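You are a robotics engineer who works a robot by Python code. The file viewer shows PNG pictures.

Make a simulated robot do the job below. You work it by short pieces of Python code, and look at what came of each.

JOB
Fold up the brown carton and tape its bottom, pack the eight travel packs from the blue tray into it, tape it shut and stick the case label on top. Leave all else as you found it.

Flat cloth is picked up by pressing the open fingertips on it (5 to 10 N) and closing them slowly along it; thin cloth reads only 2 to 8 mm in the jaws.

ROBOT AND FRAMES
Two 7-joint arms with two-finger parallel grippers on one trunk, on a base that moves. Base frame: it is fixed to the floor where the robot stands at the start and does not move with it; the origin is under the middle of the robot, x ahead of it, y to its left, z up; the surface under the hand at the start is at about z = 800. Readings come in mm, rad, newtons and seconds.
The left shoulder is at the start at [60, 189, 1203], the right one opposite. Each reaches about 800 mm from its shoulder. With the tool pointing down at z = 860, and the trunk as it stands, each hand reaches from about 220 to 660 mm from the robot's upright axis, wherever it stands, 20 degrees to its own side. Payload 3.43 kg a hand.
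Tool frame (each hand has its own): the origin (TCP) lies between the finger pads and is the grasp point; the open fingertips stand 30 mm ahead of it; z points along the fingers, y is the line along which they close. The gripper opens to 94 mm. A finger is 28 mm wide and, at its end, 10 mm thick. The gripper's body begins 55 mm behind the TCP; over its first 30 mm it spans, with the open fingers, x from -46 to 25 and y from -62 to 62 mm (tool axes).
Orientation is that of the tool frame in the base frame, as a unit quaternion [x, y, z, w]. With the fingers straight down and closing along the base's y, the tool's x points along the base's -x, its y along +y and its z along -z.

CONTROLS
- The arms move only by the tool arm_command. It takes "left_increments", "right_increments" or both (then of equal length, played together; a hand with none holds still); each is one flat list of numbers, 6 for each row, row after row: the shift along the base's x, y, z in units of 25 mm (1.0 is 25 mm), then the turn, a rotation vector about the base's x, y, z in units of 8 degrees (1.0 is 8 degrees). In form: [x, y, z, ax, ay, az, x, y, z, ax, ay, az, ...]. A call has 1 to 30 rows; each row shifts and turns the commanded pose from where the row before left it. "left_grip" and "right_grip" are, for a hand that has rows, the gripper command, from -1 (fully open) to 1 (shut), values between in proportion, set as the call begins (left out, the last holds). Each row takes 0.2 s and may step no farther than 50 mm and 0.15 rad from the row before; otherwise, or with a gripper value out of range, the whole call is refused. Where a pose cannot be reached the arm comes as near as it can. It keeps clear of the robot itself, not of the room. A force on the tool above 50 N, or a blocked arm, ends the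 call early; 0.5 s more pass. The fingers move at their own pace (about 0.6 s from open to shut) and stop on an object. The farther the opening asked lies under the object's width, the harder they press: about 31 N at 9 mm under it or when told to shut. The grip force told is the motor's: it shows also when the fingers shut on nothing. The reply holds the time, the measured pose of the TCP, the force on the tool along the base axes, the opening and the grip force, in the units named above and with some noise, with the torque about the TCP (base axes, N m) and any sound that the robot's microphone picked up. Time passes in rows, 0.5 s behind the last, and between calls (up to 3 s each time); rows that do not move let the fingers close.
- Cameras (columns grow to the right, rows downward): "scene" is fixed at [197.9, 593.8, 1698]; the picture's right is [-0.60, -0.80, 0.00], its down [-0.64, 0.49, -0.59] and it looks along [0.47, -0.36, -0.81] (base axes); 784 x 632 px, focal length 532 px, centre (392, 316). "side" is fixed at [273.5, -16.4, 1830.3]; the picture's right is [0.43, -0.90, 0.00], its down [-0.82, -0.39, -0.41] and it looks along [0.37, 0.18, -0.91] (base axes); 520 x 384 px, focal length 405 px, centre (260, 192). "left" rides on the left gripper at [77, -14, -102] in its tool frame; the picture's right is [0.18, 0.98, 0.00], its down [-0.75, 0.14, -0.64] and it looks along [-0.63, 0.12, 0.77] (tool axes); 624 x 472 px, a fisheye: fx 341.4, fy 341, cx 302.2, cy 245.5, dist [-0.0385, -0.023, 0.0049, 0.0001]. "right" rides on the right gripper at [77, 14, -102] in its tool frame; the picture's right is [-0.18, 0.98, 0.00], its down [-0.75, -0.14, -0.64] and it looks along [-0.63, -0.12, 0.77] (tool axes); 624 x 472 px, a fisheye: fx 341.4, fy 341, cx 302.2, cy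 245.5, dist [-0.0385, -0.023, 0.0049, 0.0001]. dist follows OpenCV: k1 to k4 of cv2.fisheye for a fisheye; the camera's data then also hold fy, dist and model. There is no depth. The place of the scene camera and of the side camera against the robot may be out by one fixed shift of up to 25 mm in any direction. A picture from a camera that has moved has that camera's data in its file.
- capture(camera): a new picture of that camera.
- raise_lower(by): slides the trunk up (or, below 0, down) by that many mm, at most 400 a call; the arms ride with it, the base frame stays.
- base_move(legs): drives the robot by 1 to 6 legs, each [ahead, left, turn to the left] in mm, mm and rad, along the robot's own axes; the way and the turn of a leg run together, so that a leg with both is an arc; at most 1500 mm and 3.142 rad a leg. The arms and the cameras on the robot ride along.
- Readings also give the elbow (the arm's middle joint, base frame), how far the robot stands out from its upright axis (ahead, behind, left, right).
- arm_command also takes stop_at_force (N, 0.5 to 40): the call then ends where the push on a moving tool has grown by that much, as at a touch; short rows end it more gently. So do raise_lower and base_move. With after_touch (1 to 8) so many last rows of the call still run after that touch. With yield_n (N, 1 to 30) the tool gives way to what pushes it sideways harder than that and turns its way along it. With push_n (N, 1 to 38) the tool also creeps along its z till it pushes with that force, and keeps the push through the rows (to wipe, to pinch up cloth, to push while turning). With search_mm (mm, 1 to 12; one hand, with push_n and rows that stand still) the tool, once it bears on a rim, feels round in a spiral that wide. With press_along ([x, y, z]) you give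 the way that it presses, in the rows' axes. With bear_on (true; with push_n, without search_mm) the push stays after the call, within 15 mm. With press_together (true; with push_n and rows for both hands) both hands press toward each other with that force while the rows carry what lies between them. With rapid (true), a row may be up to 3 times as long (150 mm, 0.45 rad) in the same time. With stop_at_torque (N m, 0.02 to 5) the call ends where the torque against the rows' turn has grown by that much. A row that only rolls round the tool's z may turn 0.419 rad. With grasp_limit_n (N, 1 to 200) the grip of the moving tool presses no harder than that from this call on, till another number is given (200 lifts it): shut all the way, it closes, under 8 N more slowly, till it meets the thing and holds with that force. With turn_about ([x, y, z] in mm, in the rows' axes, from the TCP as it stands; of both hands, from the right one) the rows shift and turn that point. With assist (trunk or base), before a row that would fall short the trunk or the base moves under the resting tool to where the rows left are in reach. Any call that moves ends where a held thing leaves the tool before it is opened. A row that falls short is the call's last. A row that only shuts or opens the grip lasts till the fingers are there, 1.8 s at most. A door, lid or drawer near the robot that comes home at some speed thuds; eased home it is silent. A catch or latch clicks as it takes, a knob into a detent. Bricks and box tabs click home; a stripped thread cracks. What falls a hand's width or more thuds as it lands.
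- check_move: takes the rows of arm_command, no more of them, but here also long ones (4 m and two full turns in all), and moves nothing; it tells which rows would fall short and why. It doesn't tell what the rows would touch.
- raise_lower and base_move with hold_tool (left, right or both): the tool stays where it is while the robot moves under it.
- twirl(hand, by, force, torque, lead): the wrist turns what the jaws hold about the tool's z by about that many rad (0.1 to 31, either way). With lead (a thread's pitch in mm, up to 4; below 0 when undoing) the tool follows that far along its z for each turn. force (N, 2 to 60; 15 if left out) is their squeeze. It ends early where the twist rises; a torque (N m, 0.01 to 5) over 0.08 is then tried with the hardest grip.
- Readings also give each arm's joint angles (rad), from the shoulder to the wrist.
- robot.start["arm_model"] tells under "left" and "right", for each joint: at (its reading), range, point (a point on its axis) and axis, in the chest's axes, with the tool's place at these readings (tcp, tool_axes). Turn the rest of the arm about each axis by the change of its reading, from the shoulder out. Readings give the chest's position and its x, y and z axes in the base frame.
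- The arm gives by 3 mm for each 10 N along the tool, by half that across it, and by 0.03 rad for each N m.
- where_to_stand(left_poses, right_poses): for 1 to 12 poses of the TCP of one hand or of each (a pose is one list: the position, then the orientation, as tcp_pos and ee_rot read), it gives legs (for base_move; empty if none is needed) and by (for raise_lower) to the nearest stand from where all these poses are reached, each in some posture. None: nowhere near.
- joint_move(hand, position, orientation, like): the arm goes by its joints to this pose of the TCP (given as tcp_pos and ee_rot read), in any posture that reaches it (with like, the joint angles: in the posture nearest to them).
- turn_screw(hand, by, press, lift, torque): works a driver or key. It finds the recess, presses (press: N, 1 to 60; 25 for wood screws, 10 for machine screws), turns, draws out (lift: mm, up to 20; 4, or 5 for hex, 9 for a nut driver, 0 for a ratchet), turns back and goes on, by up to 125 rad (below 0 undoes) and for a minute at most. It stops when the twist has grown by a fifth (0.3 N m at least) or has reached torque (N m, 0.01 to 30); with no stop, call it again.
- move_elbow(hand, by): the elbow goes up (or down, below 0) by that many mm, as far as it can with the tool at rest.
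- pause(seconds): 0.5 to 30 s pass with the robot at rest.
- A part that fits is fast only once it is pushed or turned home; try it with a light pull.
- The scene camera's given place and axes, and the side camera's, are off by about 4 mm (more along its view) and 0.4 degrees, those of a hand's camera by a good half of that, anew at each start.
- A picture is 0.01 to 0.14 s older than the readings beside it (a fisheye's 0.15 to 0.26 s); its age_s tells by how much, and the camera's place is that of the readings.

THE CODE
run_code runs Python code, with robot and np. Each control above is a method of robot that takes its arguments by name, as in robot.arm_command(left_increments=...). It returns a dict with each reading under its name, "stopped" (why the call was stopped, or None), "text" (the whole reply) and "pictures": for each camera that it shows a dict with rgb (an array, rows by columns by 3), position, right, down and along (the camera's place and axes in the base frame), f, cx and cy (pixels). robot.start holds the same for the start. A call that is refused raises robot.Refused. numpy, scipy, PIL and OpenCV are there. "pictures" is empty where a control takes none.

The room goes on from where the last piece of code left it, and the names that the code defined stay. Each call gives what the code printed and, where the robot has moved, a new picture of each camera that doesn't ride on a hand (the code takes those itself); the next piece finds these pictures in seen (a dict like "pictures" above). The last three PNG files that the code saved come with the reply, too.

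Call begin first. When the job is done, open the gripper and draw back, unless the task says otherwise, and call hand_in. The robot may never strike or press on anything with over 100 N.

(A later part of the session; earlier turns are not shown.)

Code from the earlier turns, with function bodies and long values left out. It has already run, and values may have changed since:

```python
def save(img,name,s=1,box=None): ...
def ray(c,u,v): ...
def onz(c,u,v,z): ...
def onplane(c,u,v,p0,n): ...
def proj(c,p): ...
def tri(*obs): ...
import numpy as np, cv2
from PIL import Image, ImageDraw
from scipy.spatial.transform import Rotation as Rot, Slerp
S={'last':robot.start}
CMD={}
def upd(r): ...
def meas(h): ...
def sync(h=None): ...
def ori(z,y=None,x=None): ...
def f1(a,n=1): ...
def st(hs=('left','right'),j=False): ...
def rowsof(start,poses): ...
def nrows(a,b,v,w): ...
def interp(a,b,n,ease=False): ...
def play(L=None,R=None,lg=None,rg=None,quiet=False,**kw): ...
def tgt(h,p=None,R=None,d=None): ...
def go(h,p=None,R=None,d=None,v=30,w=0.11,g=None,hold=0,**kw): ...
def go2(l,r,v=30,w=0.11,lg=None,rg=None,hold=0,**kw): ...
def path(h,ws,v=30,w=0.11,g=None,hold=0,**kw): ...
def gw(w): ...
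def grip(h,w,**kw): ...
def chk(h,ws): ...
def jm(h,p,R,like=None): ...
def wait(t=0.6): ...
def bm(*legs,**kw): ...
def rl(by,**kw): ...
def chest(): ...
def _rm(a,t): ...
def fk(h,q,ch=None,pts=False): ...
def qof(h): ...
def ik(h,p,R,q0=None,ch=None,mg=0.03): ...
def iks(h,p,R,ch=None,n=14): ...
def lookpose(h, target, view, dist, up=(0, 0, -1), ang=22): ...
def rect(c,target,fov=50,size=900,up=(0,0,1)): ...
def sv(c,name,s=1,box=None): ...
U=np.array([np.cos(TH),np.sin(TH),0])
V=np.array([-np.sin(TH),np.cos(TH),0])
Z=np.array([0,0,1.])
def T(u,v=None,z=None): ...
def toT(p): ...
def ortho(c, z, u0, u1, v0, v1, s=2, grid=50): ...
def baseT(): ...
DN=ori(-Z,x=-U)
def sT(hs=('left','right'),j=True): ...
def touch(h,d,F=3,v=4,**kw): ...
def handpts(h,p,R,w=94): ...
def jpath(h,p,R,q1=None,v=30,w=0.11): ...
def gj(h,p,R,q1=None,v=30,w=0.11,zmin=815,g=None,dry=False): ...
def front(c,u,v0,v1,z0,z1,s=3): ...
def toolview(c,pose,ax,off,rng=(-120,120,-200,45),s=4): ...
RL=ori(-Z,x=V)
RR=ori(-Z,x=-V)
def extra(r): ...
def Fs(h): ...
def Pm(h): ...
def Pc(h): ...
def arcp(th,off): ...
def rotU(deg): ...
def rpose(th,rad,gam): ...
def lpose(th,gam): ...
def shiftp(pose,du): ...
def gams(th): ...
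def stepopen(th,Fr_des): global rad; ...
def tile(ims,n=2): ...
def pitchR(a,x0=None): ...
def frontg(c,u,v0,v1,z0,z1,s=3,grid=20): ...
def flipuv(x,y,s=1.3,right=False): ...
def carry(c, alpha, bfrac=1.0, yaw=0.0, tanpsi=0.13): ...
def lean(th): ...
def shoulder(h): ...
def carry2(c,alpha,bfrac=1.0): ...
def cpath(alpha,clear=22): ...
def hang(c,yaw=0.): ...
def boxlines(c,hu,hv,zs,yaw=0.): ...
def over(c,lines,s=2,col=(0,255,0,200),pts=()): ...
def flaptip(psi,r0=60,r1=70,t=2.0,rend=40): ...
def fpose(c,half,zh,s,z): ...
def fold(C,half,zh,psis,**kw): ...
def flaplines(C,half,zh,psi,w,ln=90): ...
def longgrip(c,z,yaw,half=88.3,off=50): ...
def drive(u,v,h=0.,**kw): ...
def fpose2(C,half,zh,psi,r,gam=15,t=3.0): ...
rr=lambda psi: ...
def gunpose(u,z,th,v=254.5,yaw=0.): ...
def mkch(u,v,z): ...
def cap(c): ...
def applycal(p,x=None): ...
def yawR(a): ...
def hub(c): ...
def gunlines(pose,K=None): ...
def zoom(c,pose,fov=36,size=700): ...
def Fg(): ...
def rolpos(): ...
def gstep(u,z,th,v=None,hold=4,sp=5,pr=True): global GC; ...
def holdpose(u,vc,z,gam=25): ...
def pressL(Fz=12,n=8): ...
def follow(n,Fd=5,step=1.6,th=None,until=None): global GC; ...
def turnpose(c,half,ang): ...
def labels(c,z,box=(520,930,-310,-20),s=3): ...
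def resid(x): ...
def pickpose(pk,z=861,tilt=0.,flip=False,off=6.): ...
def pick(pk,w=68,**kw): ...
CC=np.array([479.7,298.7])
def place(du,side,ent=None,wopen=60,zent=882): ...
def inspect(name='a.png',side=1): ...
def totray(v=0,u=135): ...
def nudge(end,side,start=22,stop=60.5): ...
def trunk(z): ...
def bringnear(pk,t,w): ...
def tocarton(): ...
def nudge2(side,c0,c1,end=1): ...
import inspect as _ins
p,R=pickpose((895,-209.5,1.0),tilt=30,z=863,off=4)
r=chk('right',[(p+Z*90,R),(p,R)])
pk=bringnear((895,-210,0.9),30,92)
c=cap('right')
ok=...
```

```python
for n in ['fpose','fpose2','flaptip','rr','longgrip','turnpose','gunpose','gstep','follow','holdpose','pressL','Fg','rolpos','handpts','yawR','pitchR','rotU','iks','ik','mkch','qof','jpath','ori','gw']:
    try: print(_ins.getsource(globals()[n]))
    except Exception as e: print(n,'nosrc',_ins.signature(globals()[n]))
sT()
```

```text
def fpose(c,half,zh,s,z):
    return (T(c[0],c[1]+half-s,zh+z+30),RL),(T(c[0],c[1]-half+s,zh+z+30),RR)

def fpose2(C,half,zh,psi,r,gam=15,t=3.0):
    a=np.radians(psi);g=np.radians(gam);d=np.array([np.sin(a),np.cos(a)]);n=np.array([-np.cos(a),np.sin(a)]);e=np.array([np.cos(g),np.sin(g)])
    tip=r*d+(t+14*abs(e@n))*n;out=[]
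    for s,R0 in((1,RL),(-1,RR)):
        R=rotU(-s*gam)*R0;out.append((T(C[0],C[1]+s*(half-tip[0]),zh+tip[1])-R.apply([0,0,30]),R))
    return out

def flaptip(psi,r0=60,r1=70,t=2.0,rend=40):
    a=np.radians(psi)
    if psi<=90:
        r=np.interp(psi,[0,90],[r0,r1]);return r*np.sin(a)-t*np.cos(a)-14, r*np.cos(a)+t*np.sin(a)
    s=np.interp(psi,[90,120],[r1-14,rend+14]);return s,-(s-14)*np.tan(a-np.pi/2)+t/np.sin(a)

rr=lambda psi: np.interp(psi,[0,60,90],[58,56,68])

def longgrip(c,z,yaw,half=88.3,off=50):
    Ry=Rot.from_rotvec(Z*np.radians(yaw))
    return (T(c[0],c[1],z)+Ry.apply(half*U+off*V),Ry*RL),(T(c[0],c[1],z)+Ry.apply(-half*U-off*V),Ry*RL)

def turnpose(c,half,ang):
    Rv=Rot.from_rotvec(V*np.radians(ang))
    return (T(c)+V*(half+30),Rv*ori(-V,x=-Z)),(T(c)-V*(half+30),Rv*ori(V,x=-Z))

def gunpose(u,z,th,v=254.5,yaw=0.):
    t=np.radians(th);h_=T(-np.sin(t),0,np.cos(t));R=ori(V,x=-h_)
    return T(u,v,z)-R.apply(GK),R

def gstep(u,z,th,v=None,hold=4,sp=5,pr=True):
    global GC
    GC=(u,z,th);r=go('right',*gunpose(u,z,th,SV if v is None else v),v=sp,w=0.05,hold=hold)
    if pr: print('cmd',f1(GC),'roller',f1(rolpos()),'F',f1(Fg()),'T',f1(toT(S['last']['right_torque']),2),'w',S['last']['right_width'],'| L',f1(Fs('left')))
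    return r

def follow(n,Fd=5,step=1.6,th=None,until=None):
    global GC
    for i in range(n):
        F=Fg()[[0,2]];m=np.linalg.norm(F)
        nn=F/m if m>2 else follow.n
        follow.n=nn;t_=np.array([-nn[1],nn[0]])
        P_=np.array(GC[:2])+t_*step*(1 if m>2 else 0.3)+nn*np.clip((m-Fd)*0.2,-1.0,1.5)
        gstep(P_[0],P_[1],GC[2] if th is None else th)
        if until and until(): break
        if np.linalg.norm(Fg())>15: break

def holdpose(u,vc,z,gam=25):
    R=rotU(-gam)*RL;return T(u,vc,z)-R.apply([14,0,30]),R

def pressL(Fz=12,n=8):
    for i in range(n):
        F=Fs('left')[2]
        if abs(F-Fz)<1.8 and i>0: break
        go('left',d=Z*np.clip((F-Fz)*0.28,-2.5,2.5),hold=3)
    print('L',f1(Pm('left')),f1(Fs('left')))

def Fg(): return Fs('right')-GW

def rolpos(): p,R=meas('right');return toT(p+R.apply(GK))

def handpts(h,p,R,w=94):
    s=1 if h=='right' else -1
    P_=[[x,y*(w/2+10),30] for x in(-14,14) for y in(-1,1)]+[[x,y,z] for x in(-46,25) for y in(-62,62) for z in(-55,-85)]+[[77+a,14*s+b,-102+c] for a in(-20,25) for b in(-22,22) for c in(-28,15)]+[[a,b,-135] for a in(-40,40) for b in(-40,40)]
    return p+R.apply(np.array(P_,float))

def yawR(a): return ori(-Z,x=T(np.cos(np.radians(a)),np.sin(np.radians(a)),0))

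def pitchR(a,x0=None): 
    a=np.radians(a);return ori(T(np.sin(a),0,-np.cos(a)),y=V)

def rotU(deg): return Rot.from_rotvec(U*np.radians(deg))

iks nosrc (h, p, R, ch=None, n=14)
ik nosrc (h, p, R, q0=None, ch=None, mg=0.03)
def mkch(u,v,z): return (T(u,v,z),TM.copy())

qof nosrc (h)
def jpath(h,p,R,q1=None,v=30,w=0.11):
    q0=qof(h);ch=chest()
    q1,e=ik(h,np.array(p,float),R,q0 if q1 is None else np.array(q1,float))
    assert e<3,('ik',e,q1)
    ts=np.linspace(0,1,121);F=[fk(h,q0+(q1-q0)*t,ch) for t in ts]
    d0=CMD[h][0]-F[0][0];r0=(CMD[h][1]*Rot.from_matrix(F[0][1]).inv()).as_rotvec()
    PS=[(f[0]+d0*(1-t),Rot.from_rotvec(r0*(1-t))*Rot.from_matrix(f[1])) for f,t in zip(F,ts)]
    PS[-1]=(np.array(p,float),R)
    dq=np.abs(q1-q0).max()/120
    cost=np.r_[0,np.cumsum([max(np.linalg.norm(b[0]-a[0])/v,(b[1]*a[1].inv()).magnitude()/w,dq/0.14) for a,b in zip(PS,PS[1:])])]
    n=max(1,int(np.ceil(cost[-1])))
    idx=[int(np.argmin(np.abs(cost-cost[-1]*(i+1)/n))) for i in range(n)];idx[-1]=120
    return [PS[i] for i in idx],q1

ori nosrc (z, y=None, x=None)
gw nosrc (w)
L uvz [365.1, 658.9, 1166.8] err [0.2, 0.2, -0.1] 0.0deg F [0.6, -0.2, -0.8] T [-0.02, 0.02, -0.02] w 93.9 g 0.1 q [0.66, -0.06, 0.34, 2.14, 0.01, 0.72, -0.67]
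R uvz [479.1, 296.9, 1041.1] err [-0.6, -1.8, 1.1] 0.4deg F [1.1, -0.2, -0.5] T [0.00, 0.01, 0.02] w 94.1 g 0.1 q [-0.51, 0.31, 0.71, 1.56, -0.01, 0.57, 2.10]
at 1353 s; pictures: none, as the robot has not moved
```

```python
def tipS(psi,hw=10,t=2.0):
    a=np.radians(psi)
    if psi<=90:
        r=np.interp(psi,[0,45,90],[64,58,62]);return r*np.sin(a)-t*np.cos(a)-hw, r*np.cos(a)+t*np.sin(a)
    s=62-hw;return s,-(s-hw)*np.tan(a-np.pi/2)+t/np.sin(a)
def spose(s,z,C=CC,half=129.75,zh=897):
    return (T(C[0]+half-s,C[1],zh+z+30),RL),(T(C[0]-half+s,C[1],zh+z+30),RR)
poses=[spose(-28,115),spose(-28,64)]+[spose(*tipS(p)) for p in(0,30,60,90,110)]
for (bu,bv,cz) in[(45,215,1250),(45,215,1220),(60,200,1230),(70,170,1230),(45,150,1230)]:
    ch=mkch(bu,bv,cz);print(bu,bv,cz)
    ql=qof('left');qr=qof('right')
    for l,r in poses:
        ql,el=ik('left',l[0],l[1],ql,ch);qr,er=ik('right',r[0],r[1],qr,ch)
        print('  ',f1(ql,2),round(el,1),'|',f1(qr,2),round(er,1))
print(chest()[0],toT(chest()[0]),baseT())
print({k:v for k,v in S['last'].items() if k not in('text','pictures')})
```

```text
45 215 1250
   [-0.19, 1.17, -0.22, 1.24, 0.00, 0.93, -1.38] 6.7 | [-0.95, 0.75, -0.22, 2.29, 2.83, -0.29, 2.82] 30.0
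   [-0.19, 1.29, -0.20, 1.14, 0.00, 0.90, -1.38] 0.0 | [-0.93, 0.90, -0.22, 2.26, 2.83, -0.18, 2.81] 19.4
   [-0.20, 1.23, -0.17, 1.26, 0.00, 0.83, -1.37] 0.0 | [-0.90, 0.91, -0.22, 2.22, 2.83, -0.21, 2.77] 21.8
   [-0.21, 1.14, -0.12, 1.42, 0.00, 0.70, -1.36] 0.0 | [-0.84, 0.97, -0.22, 2.13, 2.83, -0.23, 2.71] 24.8
   [-0.22, 1.12, -0.08, 1.51, 0.00, 0.59, -1.35] 0.0 | [-0.80, 1.05, -0.22, 2.05, 2.83, -0.24, 2.67] 25.3
   [-0.23, 1.16, -0.05, 1.52, 0.00, 0.51, -1.35] 0.0 | [-0.78, 1.14, -0.22, 1.97, 2.83, -0.22, 2.65] 23.5
   [-0.23, 1.20, -0.05, 1.50, 0.00, 0.49, -1.35] 0.0 | [-0.78, 1.18, -0.22, 1.95, 2.83, -0.20, 2.65] 21.8
45 215 1220
   [-0.19, 1.10, -0.22, 1.29, 0.00, 0.93, -1.38] 14.3 | [-0.96, 0.66, -0.22, 2.30, 2.83, -0.36, 2.82] 36.9
   [-0.19, 1.23, -0.22, 1.19, 0.00, 0.93, -1.38] 2.2 | [-0.94, 0.81, -0.22, 2.28, 2.83, -0.24, 2.81] 25.5
   [-0.20, 1.17, -0.20, 1.28, 0.00, 0.88, -1.37] 0.0 | [-0.91, 0.82, -0.22, 2.24, 2.83, -0.26, 2.78] 27.7
   [-0.21, 1.09, -0.15, 1.46, 0.00, 0.75, -1.36] 0.0 | [-0.85, 0.88, -0.22, 2.16, 2.83, -0.29, 2.72] 30.1
   [-0.22, 1.06, -0.10, 1.55, 0.00, 0.63, -1.35] 0.0 | [-0.81, 0.96, -0.22, 2.08, 2.83, -0.29, 2.67] 29.9
   [-0.23, 1.10, -0.07, 1.57, 0.00, 0.55, -1.35] 0.0 | [-0.78, 1.06, -0.22, 2.01, 2.83, -0.26, 2.65] 27.4
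   [-0.23, 1.13, -0.07, 1.55, 0.00, 0.53, -1.35] 0.0 | [-0.78, 1.10, -0.22, 1.99, 2.83, -0.24, 2.65] 25.4
60 200 1230
   [-0.17, 1.09, -0.21, 1.33, 0.00, 0.93, -1.40] 2.4 | [-1.02, 0.70, -0.22, 2.29, 2.83, -0.34, 2.88] 35.2
   [-0.17, 1.19, -0.19, 1.29, 0.00, 0.85, -1.40] 0.0 | [-1.00, 0.84, -0.22, 2.26, 2.83, -0.23, 2.87] 24.1
   [-0.17, 1.13, -0.16, 1.39, 0.00, 0.79, -1.40] 0.0 | [-0.97, 0.86, -0.22, 2.23, 2.83, -0.25, 2.84] 26.2
   [-0.19, 1.05, -0.12, 1.54, 0.00, 0.67, -1.39] 0.0 | [-0.90, 0.91, -0.22, 2.15, 2.83, -0.27, 2.77] 28.5
   [-0.19, 1.03, -0.07, 1.62, 0.00, 0.56, -1.38] 0.0 | [-0.86, 0.99, -0.22, 2.07, 2.83, -0.27, 2.73] 28.3
   [-0.20, 1.07, -0.04, 1.64, 0.00, 0.47, -1.37] 0.0 | [-0.83, 1.08, -0.22, 2.00, 2.83, -0.25, 2.70] 26.0
   [-0.20, 1.11, -0.04, 1.62, 0.00, 0.45, -1.37] 0.0 | [-0.83, 1.13, -0.22, 1.98, 2.83, -0.23, 2.70] 24.0
70 170 1230
   [-0.11, 0.89, 0.13, 1.21, 0.00, 0.91, -1.46] 0.0 | [-1.09, 0.73, -0.22, 2.21, 2.83, -0.38, 2.95] 39.0
   [-0.12, 0.98, 0.16, 1.18, 0.00, 0.82, -1.46] 0.0 | [-1.07, 0.87, -0.22, 2.19, 2.83, -0.27, 2.94] 28.6
   [-0.12, 0.92, 0.20, 1.26, 0.00, 0.77, -1.45] 0.0 | [-1.04, 0.88, -0.22, 2.16, 2.83, -0.29, 2.90] 30.5
   [-0.13, 0.83, 0.26, 1.40, 0.00, 0.65, -1.45] 0.0 | [-0.98, 0.93, -0.22, 2.08, 2.83, -0.31, 2.84] 32.4
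   [-0.13, 0.81, 0.32, 1.47, 0.00, 0.55, -1.44] 0.0 | [-0.93, 1.01, -0.22, 2.01, 2.83, -0.31, 2.80] 32.2
   [-0.14, 0.85, 0.35, 1.47, 0.00, 0.47, -1.44] 0.0 | [-0.91, 1.10, -0.22, 1.94, 2.83, -0.28, 2.77] 29.9
   [-0.14, 0.89, 0.36, 1.45, 0.00, 0.44, -1.44] 0.0 | [-0.90, 1.14, -0.22, 1.92, 2.83, -0.27, 2.77] 28.1
45 150 1230
   [-0.07, 1.11, -0.22, 1.30, 0.00, 0.93, -1.50] 7.1 | [-1.07, 0.78, -0.22, 2.10, 2.83, -0.45, 2.92] 44.8
   [-0.07, 1.22, -0.20, 1.23, 0.00, 0.89, -1.50] 0.0 | [-1.05, 0.91, -0.22, 2.07, 2.83, -0.34, 2.91] 35.3
   [-0.07, 1.16, -0.17, 1.33, 0.00, 0.83, -1.50] 0.0 | [-1.02, 0.92, -0.22, 2.04, 2.83, -0.36, 2.88] 37.3
   [-0.08, 1.07, -0.12, 1.50, 0.00, 0.70, -1.49] 0.0 | [-0.96, 0.98, -0.22, 1.96, 2.83, -0.39, 2.82] 39.6
   [-0.08, 1.05, -0.08, 1.58, 0.00, 0.58, -1.49] 0.0 | [-0.92, 1.06, -0.22, 1.88, 2.83, -0.39, 2.78] 39.7
   [-0.09, 1.09, -0.05, 1.60, 0.00, 0.50, -1.49] 0.0 | [-0.90, 1.15, -0.22, 1.81, 2.83, -0.36, 2.76] 37.9
   [-0.09, 1.13, -0.04, 1.58, 0.00, 0.48, -1.49] 0.0 | [-0.90, 1.19, -0.22, 1.79, 2.83, -0.35, 2.76] 36.2
[  26.   313.5 1249.4] [  91.7  300.9 1249.4] [ 89.4 297.4   0. ]
{'stopped': None, 'time': 1353.3, 'left_tcp_pos': [217.6, 721.2, 1166.8], 'left_ee_rot': [-0.107, 0.994, -0.001, 0.001], 'left_contact_force': [0.6, -0.1, -0.8], 'left_mean force': [-0.15, 0.24, -0.14], 'left_torque': [-0.02, 0.02, -0.02], 'left_width': 93.9, 'left_grasp_force': 0.1, 'left_joint angles': [0.663, -0.056, 0.335, 2.138, 0.005, 0.721, -0.67], 'left_elbow': [86.9, 564.8, 1553.4], 'right_tcp_pos': [405.5, 391.4, 1041.1], 'right_ee_rot': [0.63, 0.777, -0.002, 0.0], 'right_contact_force': [1.1, 0.0, -0.5], 'right_mean force': [-0.42, -0.58, 0.48], 'right_torque': [0.0, 0.01, 0.02], 'right_width': 94.1, 'right_grasp_force': 0.1, 'right_joint angles':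 [-0.513, 0.307, 0.71, 1.557, -0.005, 0.572, 2.098], 'right_elbow': [274.0, 274.8, 1456.2], "right joints allow a turn about the tool's z of": [0.873, -5.061], 'trunk travel left (down, up)': [-823.0, 167.0], 'robot x, y, heading': [24.5, 309.6, 0.214], 'stands out': [451.0, 256.0, 420.0, 277.0], 'chest position': [26.0, 313.5, 1249.4], 'chest axes': [[0.9764, 0.2157, -0.001], [-0.2157, 0.9764, -0.0009], [0.0008, 0.0011, 1.0]]}
at 1353 s; pictures: none, as the robot has not moved
```

```python
def iktrack(h,ws,ch,q0):
    out=[];q=np.array(q0);f=fk(h,q,ch);p0,R0=f[0],Rot.from_matrix(f[1])
    for p,R in ws:
        n=int(max(np.linalg.norm(p-p0)/25,(R*R0.inv()).magnitude()/0.15))+1
        for i in range(1,n+1):
            q,e=ik(h,p0+(p-p0)*i/n,Rot.from_rotvec((R*R0.inv()).as_rotvec()*i/n)*R0,q,ch)
        out.append((q.copy(),e));p0,R0=p,R
    return out
print({i:j['range'] for i,j in enumerate(robot.start['arm_model']['right']['joints'])} if 'joints' in robot.start['arm_model']['right'] else robot.start['arm_model']['right'])
for (bu,bv,cz) in[(55,200,1250),(60,180,1250),(60,180,1280)]:
    ch=mkch(bu,bv,cz);print(bu,bv,cz)
    a=iktrack('left',[x[0] for x in poses],ch,qof('left'));b=iktrack('right',[x[1] for x in poses],ch,qof('right'))
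    for x,y in zip(a,b): print('  ',f1(x[0],2),round(x[1],1),'|',f1(y[0],2),round(y[1],1))
```

```text
{'at': [-0.37385, 0.20001, 0.40247, 2.08043, 0.0, 0.45867, 0.37385], 'range': [[-2.25147, 2.25147], [-0.31416, 2.70526], [-0.45379, 1.65806], [0.03491, 2.56563], [-2.86234, 2.86234], [-2.00713, 0.95993], [-3.00197, 3.00197]], 'point': [[59.0, -190.1, -99.8], [58.9, -190.2, 0.2], [88.1, -178.9, 155.9], [198.4, -135.7, 267.2], [263.0, -110.3, 205.0], [339.0, -80.3, 40.2], [339.1, -80.2, -29.8]], 'axis': [[0.0009, 0.0011, -1.0], [-0.3652, 0.9309, 0.0007], [-0.3652, 0.9309, 0.0007], [-0.3652, 0.9309, 0.0007], [0.413, 0.1628, -0.896], [-0.3653, 0.9309, 0.0007], [0.001, 0.0011, -1.0]], 'slides': [False, False, False, False, False, False, False], 'tcp': [339.2, -80.1, -164.8], 'tool_axes': [[-1.0, 0.0, -0.001], [0.0, 1.0, 0.0011], [0.001, 0.0011, -1.0]]}
55 200 1250
   [-0.17, 1.12, -0.14, 1.24, 0.00, 0.93, -1.40] 0.0 | [-1.00, 0.76, -0.22, 2.27, 2.83, -0.30, 2.86] 31.3
   [-0.17, 1.21, -0.11, 1.20, 0.00, 0.85, -1.40] 0.0 | [-0.98, 0.91, -0.22, 2.23, 2.83, -0.20, 2.86] 20.9
   [-0.17, 1.15, -0.09, 1.30, 0.00, 0.78, -1.40] 0.0 | [-0.95, 0.92, -0.22, 2.20, 2.83, -0.22, 2.82] 23.1
   [-0.18, 1.07, -0.03, 1.45, 0.00, 0.65, -1.39] 0.0 | [-0.89, 0.97, -0.22, 2.12, 2.83, -0.24, 2.76] 25.8
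   [-0.19, 1.05, 0.01, 1.53, 0.00, 0.55, -1.38] 0.0 | [-0.85, 1.05, -0.22, 2.03, 2.83, -0.25, 2.72] 26.2
   [-0.20, 1.09, 0.04, 1.54, 0.00, 0.47, -1.38] 0.0 | [-0.82, 1.14, -0.22, 1.96, 2.83, -0.23, 2.69] 24.4
   [-0.20, 1.13, 0.05, 1.51, 0.00, 0.45, -1.38] 0.0 | [-0.82, 1.19, -0.22, 1.93, 2.83, -0.21, 2.69] 22.6
60 180 1250
   [-0.13, 0.95, 0.15, 1.11, 0.00, 0.92, -1.44] 0.0 | [-1.05, 0.78, -0.22, 2.22, 2.83, -0.33, 2.91] 34.1
   [-0.13, 1.05, 0.18, 1.08, 0.00, 0.84, -1.44] 0.0 | [-1.03, 0.92, -0.22, 2.18, 2.83, -0.23, 2.90] 24.1
   [-0.14, 0.98, 0.22, 1.16, 0.00, 0.78, -1.44] 0.0 | [-1.00, 0.93, -0.22, 2.15, 2.83, -0.25, 2.87] 26.2
   [-0.14, 0.90, 0.29, 1.29, 0.00, 0.66, -1.43] 0.0 | [-0.94, 0.99, -0.22, 2.07, 2.83, -0.27, 2.80] 28.7
   [-0.15, 0.87, 0.35, 1.36, 0.00, 0.56, -1.42] 0.0 | [-0.89, 1.07, -0.22, 1.99, 2.83, -0.28, 2.76] 29.0
   [-0.16, 0.91, 0.38, 1.37, 0.00, 0.48, -1.42] 0.0 | [-0.87, 1.16, -0.22, 1.92, 2.83, -0.26, 2.74] 27.3
   [-0.16, 0.95, 0.39, 1.34, 0.00, 0.46, -1.42] 0.0 | [-0.87, 1.20, -0.22, 1.89, 2.83, -0.24, 2.74] 25.6
60 180 1280
   [-0.13, 1.01, 0.17, 1.10, 0.00, 0.87, -1.44] 0.0 | [-1.03, 0.86, -0.22, 2.20, 2.83, -0.27, 2.90] 28.0
   [-0.13, 1.12, 0.19, 1.04, 0.00, 0.80, -1.44] 0.0 | [-1.02, 1.01, -0.22, 2.15, 2.83, -0.18, 2.89] 19.0
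   [-0.14, 1.05, 0.23, 1.13, 0.00, 0.74, -1.44] 0.0 | [-0.99, 1.02, -0.22, 2.12, 2.83, -0.20, 2.86] 21.3
   [-0.14, 0.96, 0.30, 1.26, 0.00, 0.62, -1.43] 0.0 | [-0.93, 1.07, -0.22, 2.03, 2.83, -0.23, 2.80] 24.3
   [-0.15, 0.95, 0.36, 1.32, 0.00, 0.52, -1.42] 0.0 | [-0.89, 1.15, -0.22, 1.95, 2.83, -0.24, 2.76] 25.2
   [-0.16, 1.00, 0.39, 1.31, 0.00, 0.45, -1.42] 0.0 | [-0.86, 1.24, -0.22, 1.86, 2.83, -0.23, 2.73] 24.1
   [-0.16, 1.04, 0.39, 1.28, 0.00, 0.43, -1.42] 0.0 | [-0.86, 1.29, -0.22, 1.84, 2.83, -0.21, 2.73] 22.8
at 1353 s; pictures: none, as the robot has not moved
```

```python
ch=mkch(55,195,1260)
a=iktrack('left',[x[0] for x in poses],ch,qof('left'));b=iktrack('right',[(T(400,100,1100),DN)]+[x[1] for x in poses],ch,qof('right'))[1:]
for x,y in zip(a,b): print('  ',f1(x[0],2),round(x[1],1),'|',f1(y[0],2),round(y[1],1))
go('right',T(470,280,1085),RL,v=20); go('right',T(450,220,1090),DN,g=1,grasp_limit_n=200)
drive(55,195); sT()
```

```text
[-0.16, 1.01, 0.13, 1.07, 0.00, 0.93, -1.41] 0.0 | [-0.95, 0.28, 0.74, 1.61, 0.00, 0.51, -0.62] 0.0
   [-0.16, 1.11, 0.16, 1.03, 0.00, 0.85, -1.41] 0.0 | [-0.95, 0.40, 0.80, 1.54, 0.00, 0.40, -0.62] 0.0
   [-0.16, 1.04, 0.20, 1.12, 0.00, 0.79, -1.41] 0.0 | [-0.92, 0.43, 0.78, 1.51, 0.00, 0.42, -0.65] 0.0
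   [-0.17, 0.95, 0.27, 1.25, 0.00, 0.67, -1.40] 0.0 | [-0.86, 0.51, 0.75, 1.43, -0.00, 0.45, -0.71] 0.0
   [-0.18, 0.93, 0.33, 1.32, 0.00, 0.57, -1.39] 0.0 | [-0.82, 0.61, 0.73, 1.34, -0.00, 0.45, -0.75] 0.0
   [-0.19, 0.97, 0.36, 1.32, 0.00, 0.49, -1.39] 0.0 | [-0.80, 0.72, 0.73, 1.26, -0.00, 0.43, -0.78] 0.0
   [-0.19, 1.01, 0.36, 1.30, 0.00, 0.48, -1.39] 0.0 | [-0.80, 0.77, 0.73, 1.24, -0.00, 0.41, -0.78] 0.0
baseT [54.007, 196.321, 0.007]
L uvz [332.3, 555.4, 1166.4] err [0.0, 0.0, 0.0] 0.0deg F [-0.1, 0.0, 0.4] T [-0.02, -0.01, -0.01] w 93.9 g 0.1 q [0.66, -0.06, 0.34, 2.14, 0.01, 0.72, -0.67]
R uvz [414.1, 114.9, 1090.9] err [0.0, 0.0, 0.0] 0.0deg F [-0.3, -0.3, 0.3] T [-0.00, -0.01, -0.01] w 0.0 g 24.1 q [-0.34, 0.03, 0.71, 1.81, -0.00, 0.59, 0.35]
at 1360 s; pictures: scene, side
```

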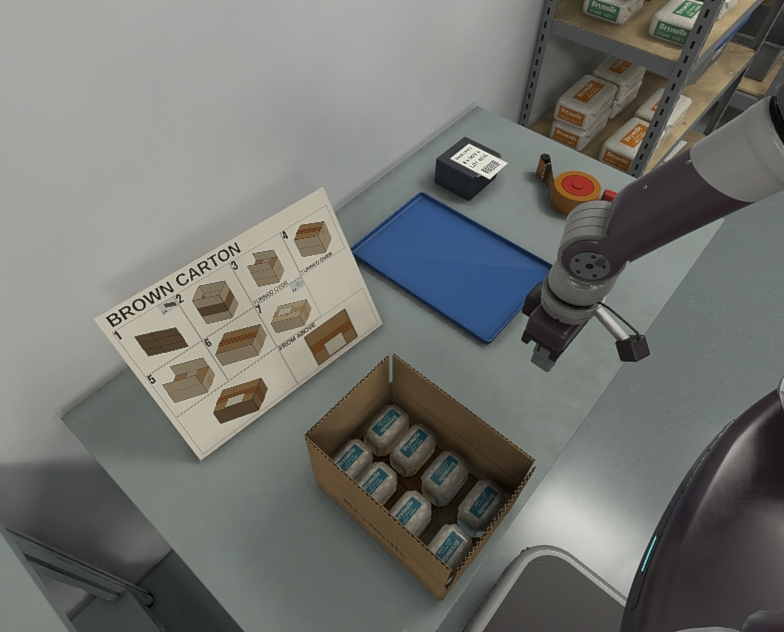

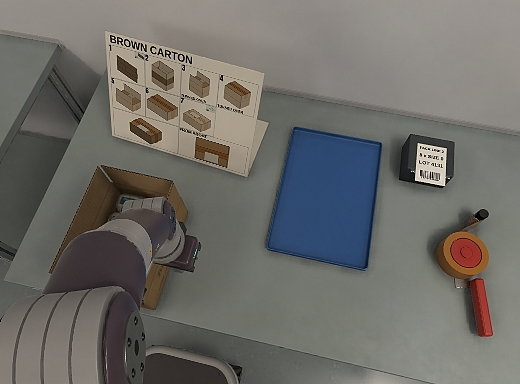

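```python
SCN_packed=dict(seen)
trunk(1265)
go('left',T(480,470,1085),DN,g=1)
l,r=spose(-28,118)
go('left',T(590,380,1055),RL)
go('left',*l,v=20)
go('right',T(350,230,1070),RR)
go('right',*r,v=20,hold=3)
sT()
save(tile([cap('left')['rgb'],cap('right')['rgb']]),'a.png')
```

```text
L uvz [635.3, 298.7, 1044.5] err [-2.2, -0.0, -0.5] 0.2deg F [-0.1, -0.8, -0.6] T [0.01, 0.03, 0.01] w 0.2 g 21.6 q [-0.17, 0.96, 0.17, 1.08, 0.00, 0.92, -1.41]
R uvz [324.2, 298.5, 1043.9] err [2.3, -0.2, -1.1] 0.3deg F [-0.8, -0.5, -0.3] T [-0.03, 0.03, -0.01] w 0.0 g 25.1 q [-0.95, 0.27, 0.72, 1.65, -0.01, 0.50, -0.60]
at 1374 s; pictures: scene, side, a.png
```

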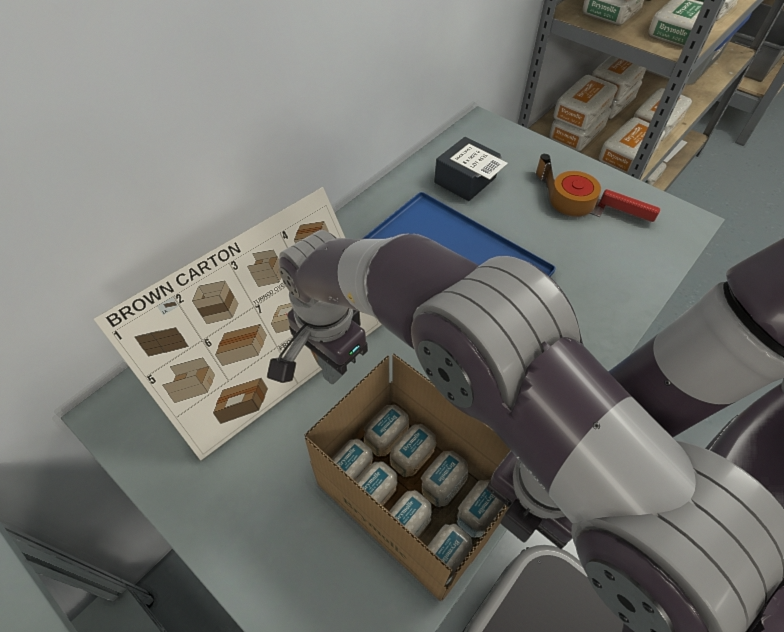

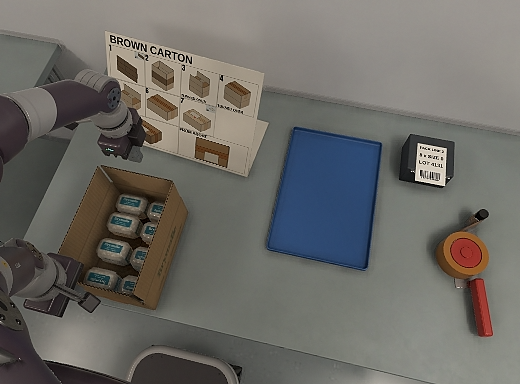

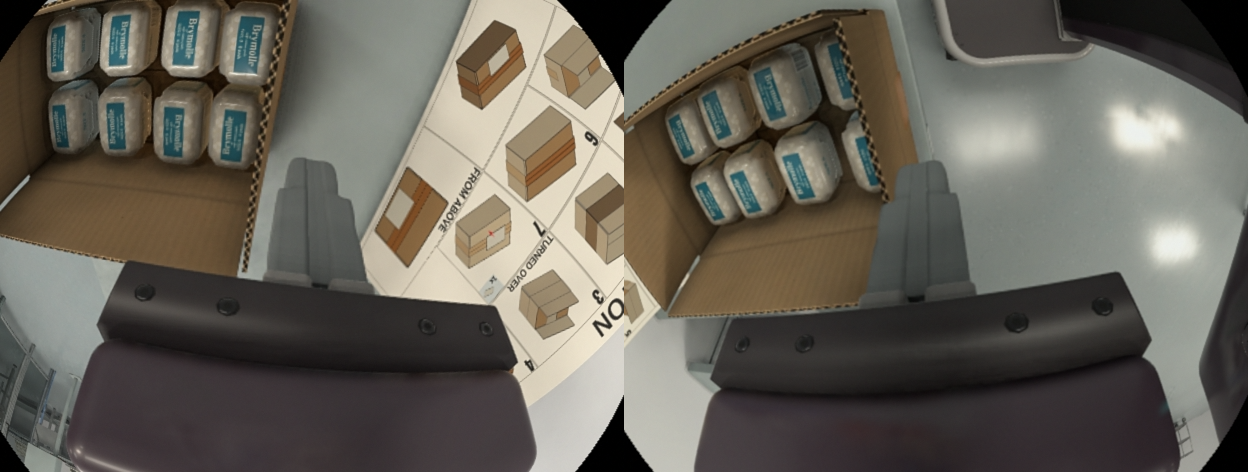

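```python
def rows_to(h,ws):
    p0,R0=CMD[h];out=[]
    for p,R in ws:
        out+=list((p-p0)/25)+list(np.degrees((R*R0.inv()).as_rotvec())/8);p0,R0=p,R
    return [float(x) for x in out]
r=robot.check_move(left_increments=rows_to('left',[x[0] for x in poses]),right_increments=rows_to('right',[x[1] for x in poses]));print(r['text'])
r=go2(*spose(-28,64),v=5,stop_at_force=4);print(r['stopped'])
if not r['stopped']:
    go2(*spose(-18,64),v=4,hold=2);print(f1(Fs('left')),f1(Fs('right')))
    for psi in(0,6,12,20,30):
        go2(*spose(*tipS(psi)),v=4,hold=2);print(psi,f1(Pm('left')),f1(Fs('left')),f1(Pm('right')),f1(Fs('right')))
        if max(np.linalg.norm(Fs('left')),np.linalg.norm(Fs('right')))>10: break
save(tile([cap('left')['rgb'],cap('right')['rgb']]),'a.png')
```

```text
every row is in reach
None
[-0.3, -0.9, -0.1] [0.8, 0.2, -0.1]
0 [620.9, 298.3, 991.6] [1.0, 0.6, -0.4] [338.8, 298.4, 990.8] [-1.6, -0.4, 0.3]
6 [613.1, 298.7, 990.8] [2.4, -0.4, 1.7] [346.2, 298.2, 989.9] [-2.8, 1.3, -0.6]
12 [608.0, 298.5, 989.9] [2.4, 0.0, 3.6] [350.5, 297.0, 988.4] [-3.6, -0.2, 3.0]
20 [599.9, 298.9, 987.9] [3.7, 0.6, 4.1] [359.2, 297.2, 986.0] [-3.6, -1.8, 5.1]
30 [591.6, 299.3, 984.0] [2.0, 0.2, 6.4] [368.7, 297.7, 981.0] [-2.7, -1.9, 4.4]
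at 1382 s; pictures: scene, side, a.png
```

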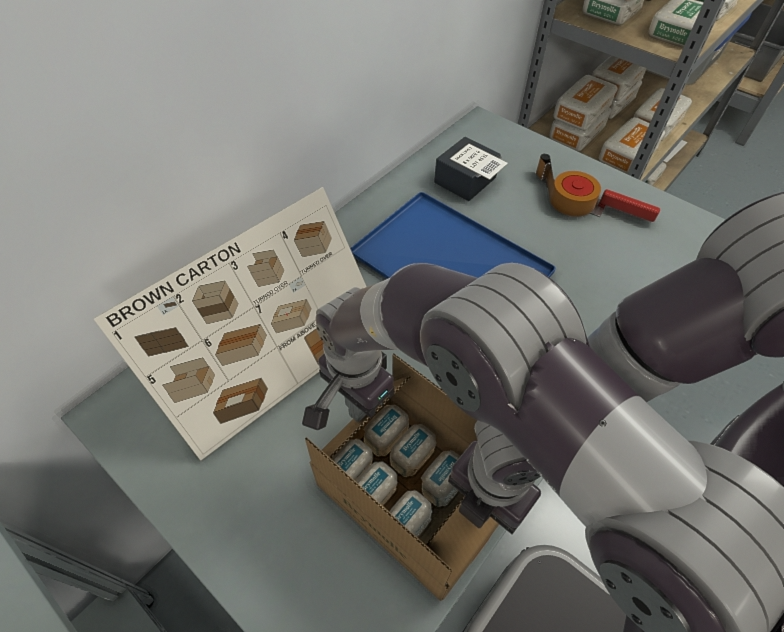

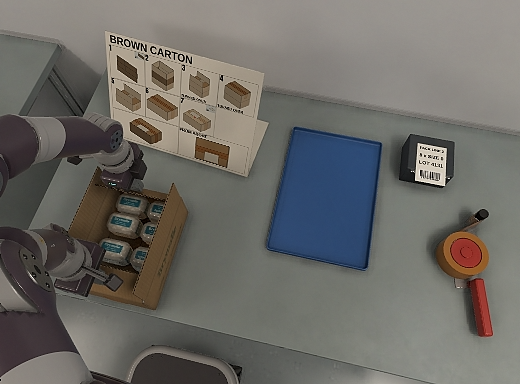

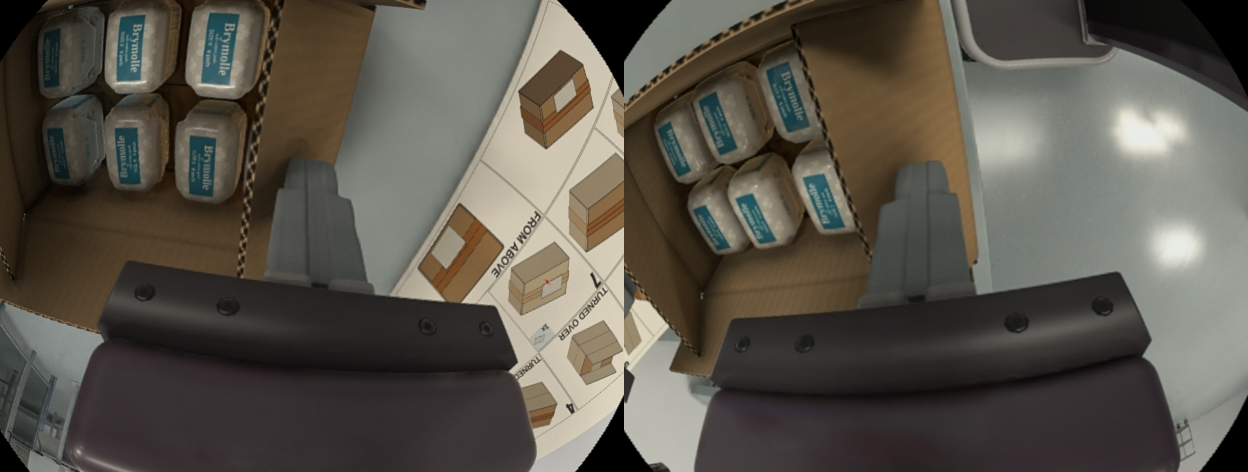

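```python
for psi in(40,50,60,70,80,90,96,101,105,108,111):
    r=go2(*spose(*tipS(psi)),v=4,hold=2);print(psi,f1(Pm('left')),f1(Fs('left')),f1(Pm('right')),f1(Fs('right')))
    if r['stopped'] or max(np.linalg.norm(Fs('left')),np.linalg.norm(Fs('right')))>11: break
save(tile([cap('left')['rgb'],cap('right')['rgb']]),'a.png')
```

```text
40 [582.9, 298.2, 976.5] [1.9, 1.4, 5.9] [377.9, 298.1, 975.2] [-1.9, -2.7, 5.9]
50 [575.5, 298.2, 969.4] [0.4, -0.3, 4.4] [384.5, 298.1, 966.4] [-1.1, -2.0, 4.7]
60 [568.8, 298.3, 961.9] [0.6, 2.3, 4.0] [391.2, 298.3, 958.3] [-2.4, -2.6, 4.2]
70 [563.8, 297.9, 952.0] [3.0, -0.4, 2.5] [396.4, 297.8, 948.9] [-4.2, -0.6, 2.4]
80 [559.4, 297.3, 940.7] [3.8, 0.9, 3.0] [400.7, 298.8, 939.2] [-3.4, 0.2, 2.6]
90 [557.2, 298.9, 931.6] [2.9, 0.2, 4.7] [402.6, 299.3, 930.4] [-2.0, 0.6, 4.2]
96 [558.3, 298.2, 927.3] [1.9, -0.6, 4.8] [404.5, 299.3, 925.1] [-0.9, -0.4, 3.5]
101 [557.5, 297.7, 924.2] [2.3, 1.1, 4.9] [403.6, 297.4, 921.7] [-1.7, 0.1, 4.9]
105 [556.9, 297.3, 921.9] [2.2, -0.9, 5.1] [402.1, 299.1, 919.3] [-3.3, -0.0, 5.0]
108 [558.2, 297.9, 918.1] [2.1, 1.0, 4.6] [404.3, 299.3, 916.0] [-1.6, -0.3, 4.5]
111 [557.7, 297.2, 915.4] [1.3, -1.1, 4.3] [402.8, 300.7, 914.5] [-1.8, 0.1, 4.7]
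at 1393 s; pictures: scene, side, a.png
```

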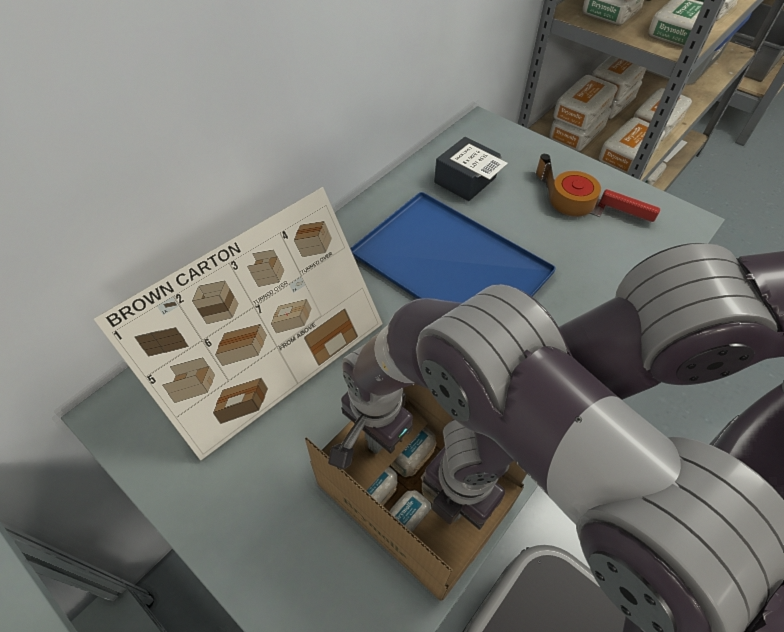

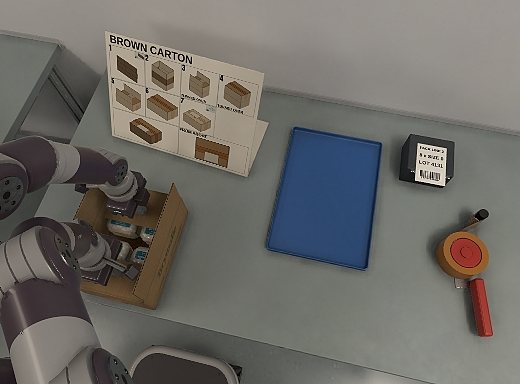

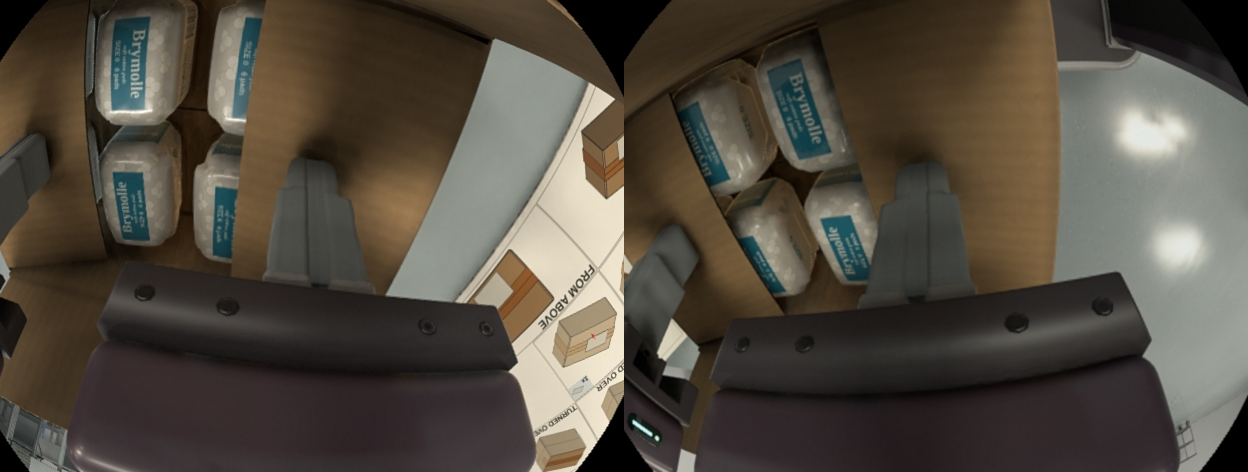

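```python
done={'left':False,'right':False}
for i in range(7):
    l=(CMD['left'][0]-Z*(0 if done['left'] else 1.6),RL);r_=(CMD['right'][0]-Z*(0 if done['right'] else 1.6),RR)
    go2(l,r_,v=3,hold=3);print(f1(Pm('left')),f1(Fs('left')),f1(Pm('right')),f1(Fs('right')))
    for h in done:
        if Fs(h)[2]>7.5: done[h]=True
    if all(done.values()): break
wait(3);print(f1(Fs('left')),f1(Fs('right')))
save(tile([cap('left')['rgb'],cap('right')['rgb']]),'a.png')
```

```text
[558.4, 297.3, 914.8] [2.6, -0.5, 4.8] [403.5, 297.9, 912.3] [-2.3, 0.3, 4.5]
[558.4, 297.3, 914.3] [2.6, 2.1, 7.7] [403.1, 298.0, 911.8] [-0.7, -0.5, 4.6]
[558.3, 297.3, 914.3] [2.8, 0.8, 7.3] [403.8, 298.5, 909.8] [-1.1, 0.1, 3.4]
[558.3, 297.3, 914.3] [2.6, 1.2, 5.8] [403.2, 297.3, 907.8] [-0.4, -0.6, 4.7]
[558.3, 297.2, 914.3] [3.0, 0.3, 7.1] [404.2, 299.0, 907.0] [-1.0, -1.6, 3.6]
[558.3, 297.2, 914.3] [1.7, 1.6, 7.3] [403.9, 298.5, 905.4] [-0.7, -0.0, 3.0]
[558.3, 297.2, 914.3] [2.5, 0.4, 7.1] [403.3, 299.6, 902.3] [0.3, -0.2, 4.8]
[2.5, 1.7, 7.0] [-0.3, -0.4, 4.4]
at 1402 s; pictures: scene, side, a.png
```

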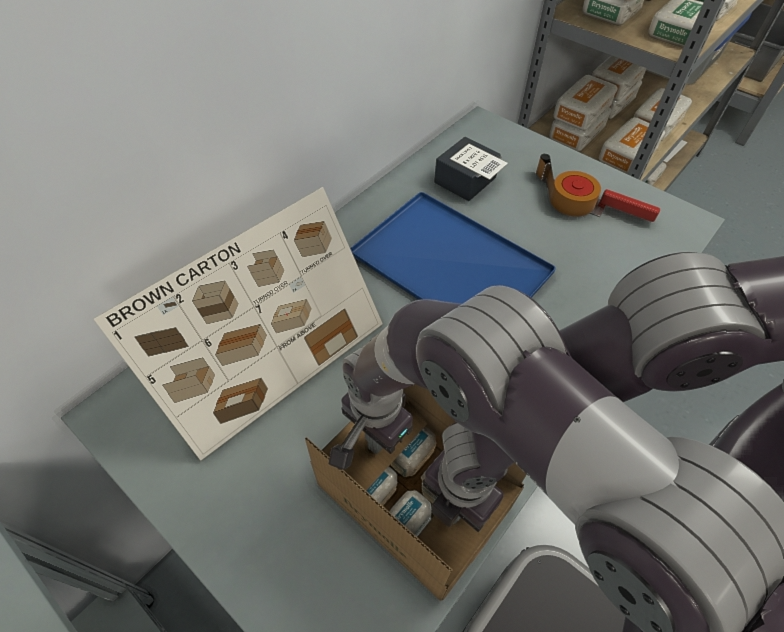

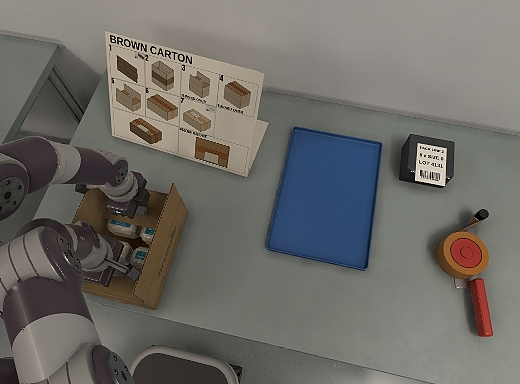

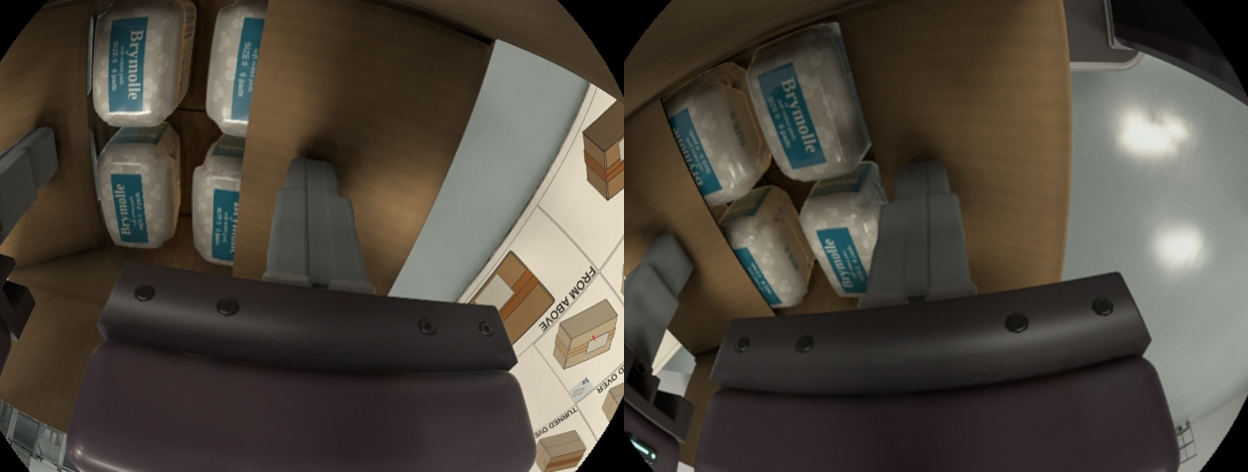

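```python
for z in(918,928,938,948,958,975):
    go2((T(557.5,CC[1],max(z,914)),RL),(T(402,CC[1],z),RR),v=4,hold=1);print(z,f1(Fs('left')),f1(Fs('right')))
go2((T(590,CC[1]+10,1050),RL),(T(380,CC[1]-10,1050),RR),v=15)
go2((T(470,520,1085),DN),(T(440,200,1060),RR),v=25,hold=2)
go('right',T(480,250,1045),RR,g=-1,hold=4)
c=cap('right');save(c['rgb'],'a.png',1.5);cR1=c
```

```text
918 [-1.9, -0.7, 0.8] [0.2, -1.2, 0.6]
928 [0.1, 0.9, 0.4] [0.6, -0.5, -0.2]
938 [-0.4, -0.8, -0.1] [0.9, -0.2, 0.3]
948 [-0.2, 0.6, 0.4] [1.3, -0.3, -0.3]
958 [-0.3, -0.5, 0.1] [0.2, -0.2, 0.1]
975 [0.1, -0.0, -1.1] [0.1, -0.2, -0.4]
at 1416 s; pictures: scene, side, a.png
```

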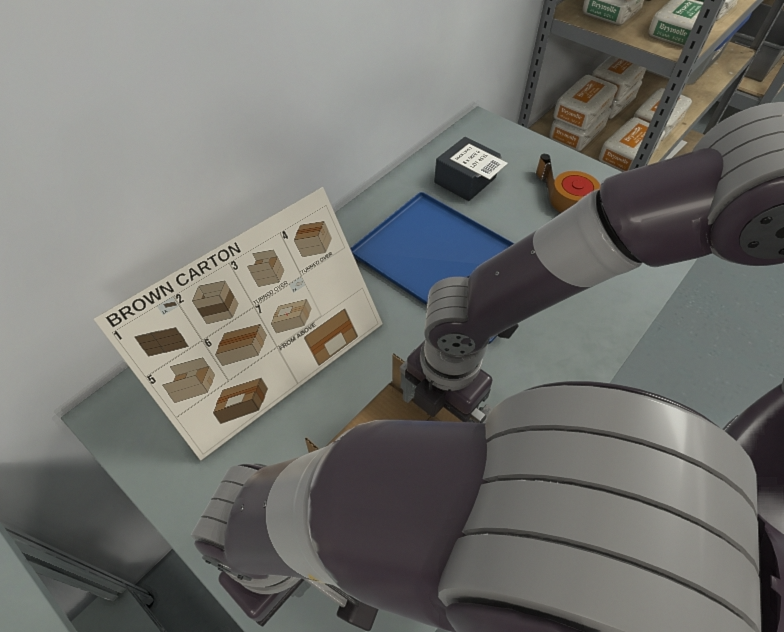

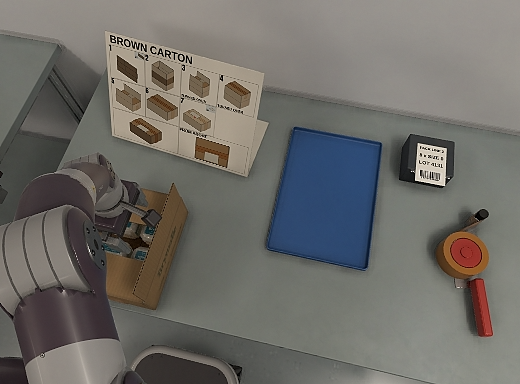

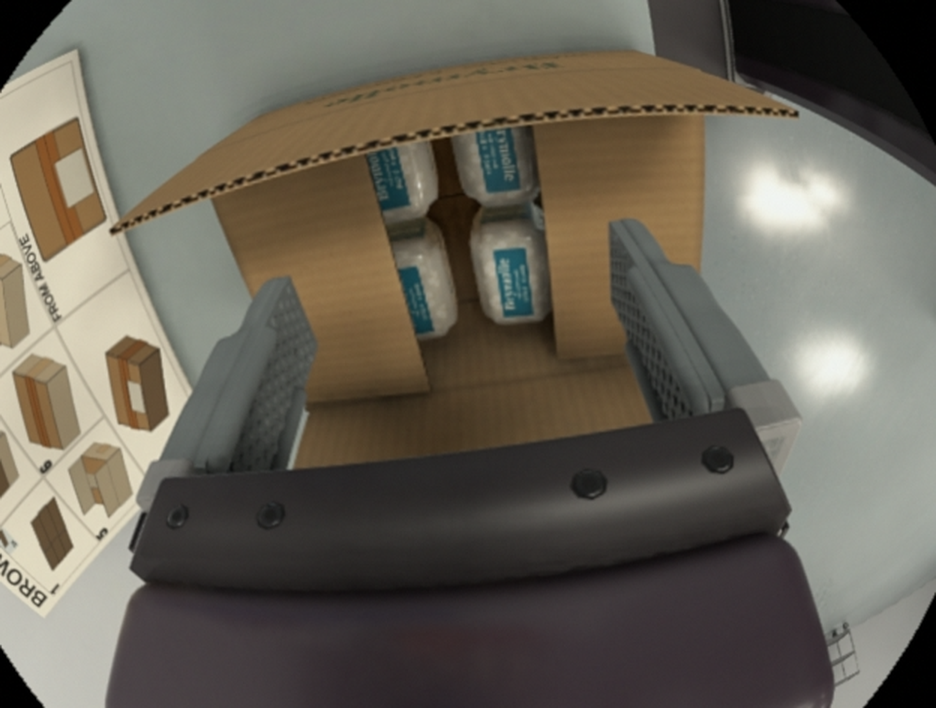

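```python
def sideg(c,v,u0,u1,z0,z1,s=3,grid=20):
    uu=u1-np.arange(int((u1-u0)*s))/s; zz=z1-np.arange(int((z1-z0)*s))/s
    B,A=np.meshgrid(zz,uu,indexing='ij');m=proj(c,A[...,None]*U+v*V+B[...,None]*Z).astype(np.float32)
    im=Image.fromarray(cv2.remap(c['rgb'],m[...,0],m[...,1],cv2.INTER_CUBIC));d=ImageDraw.Draw(im,'RGBA')
    if grid:
        for z in np.arange(np.ceil(z0/grid)*grid,z1,grid): d.line([(0,(z1-z)*s),(im.width,(z1-z)*s)],fill=(255,255,0,60));d.text((2,(z1-z)*s),'%d'%z,fill=(255,255,0,255))
        for u in np.arange(np.ceil(u0/grid)*grid,u1,grid): d.line([((u1-u)*s,0),((u1-u)*s,im.height)],fill=(255,255,0,60));d.text(((u1-u)*s+2,2),'%d'%u,fill=(255,255,0,255))
    return np.array(im)
go('right',T(480,275,1060),rotU(25)*RR,hold=4)
c=cap('right');cR2=c
save(np.vstack([sideg(cR1,386,330,630,850,940),sideg(c,386,330,630,850,1000)]),'a.png')
save(ortho(cR1,992,330,630,180,260,3,10),'b.png')
```

```text
at 1418 s; pictures: scene, side, a.png, b.png
```

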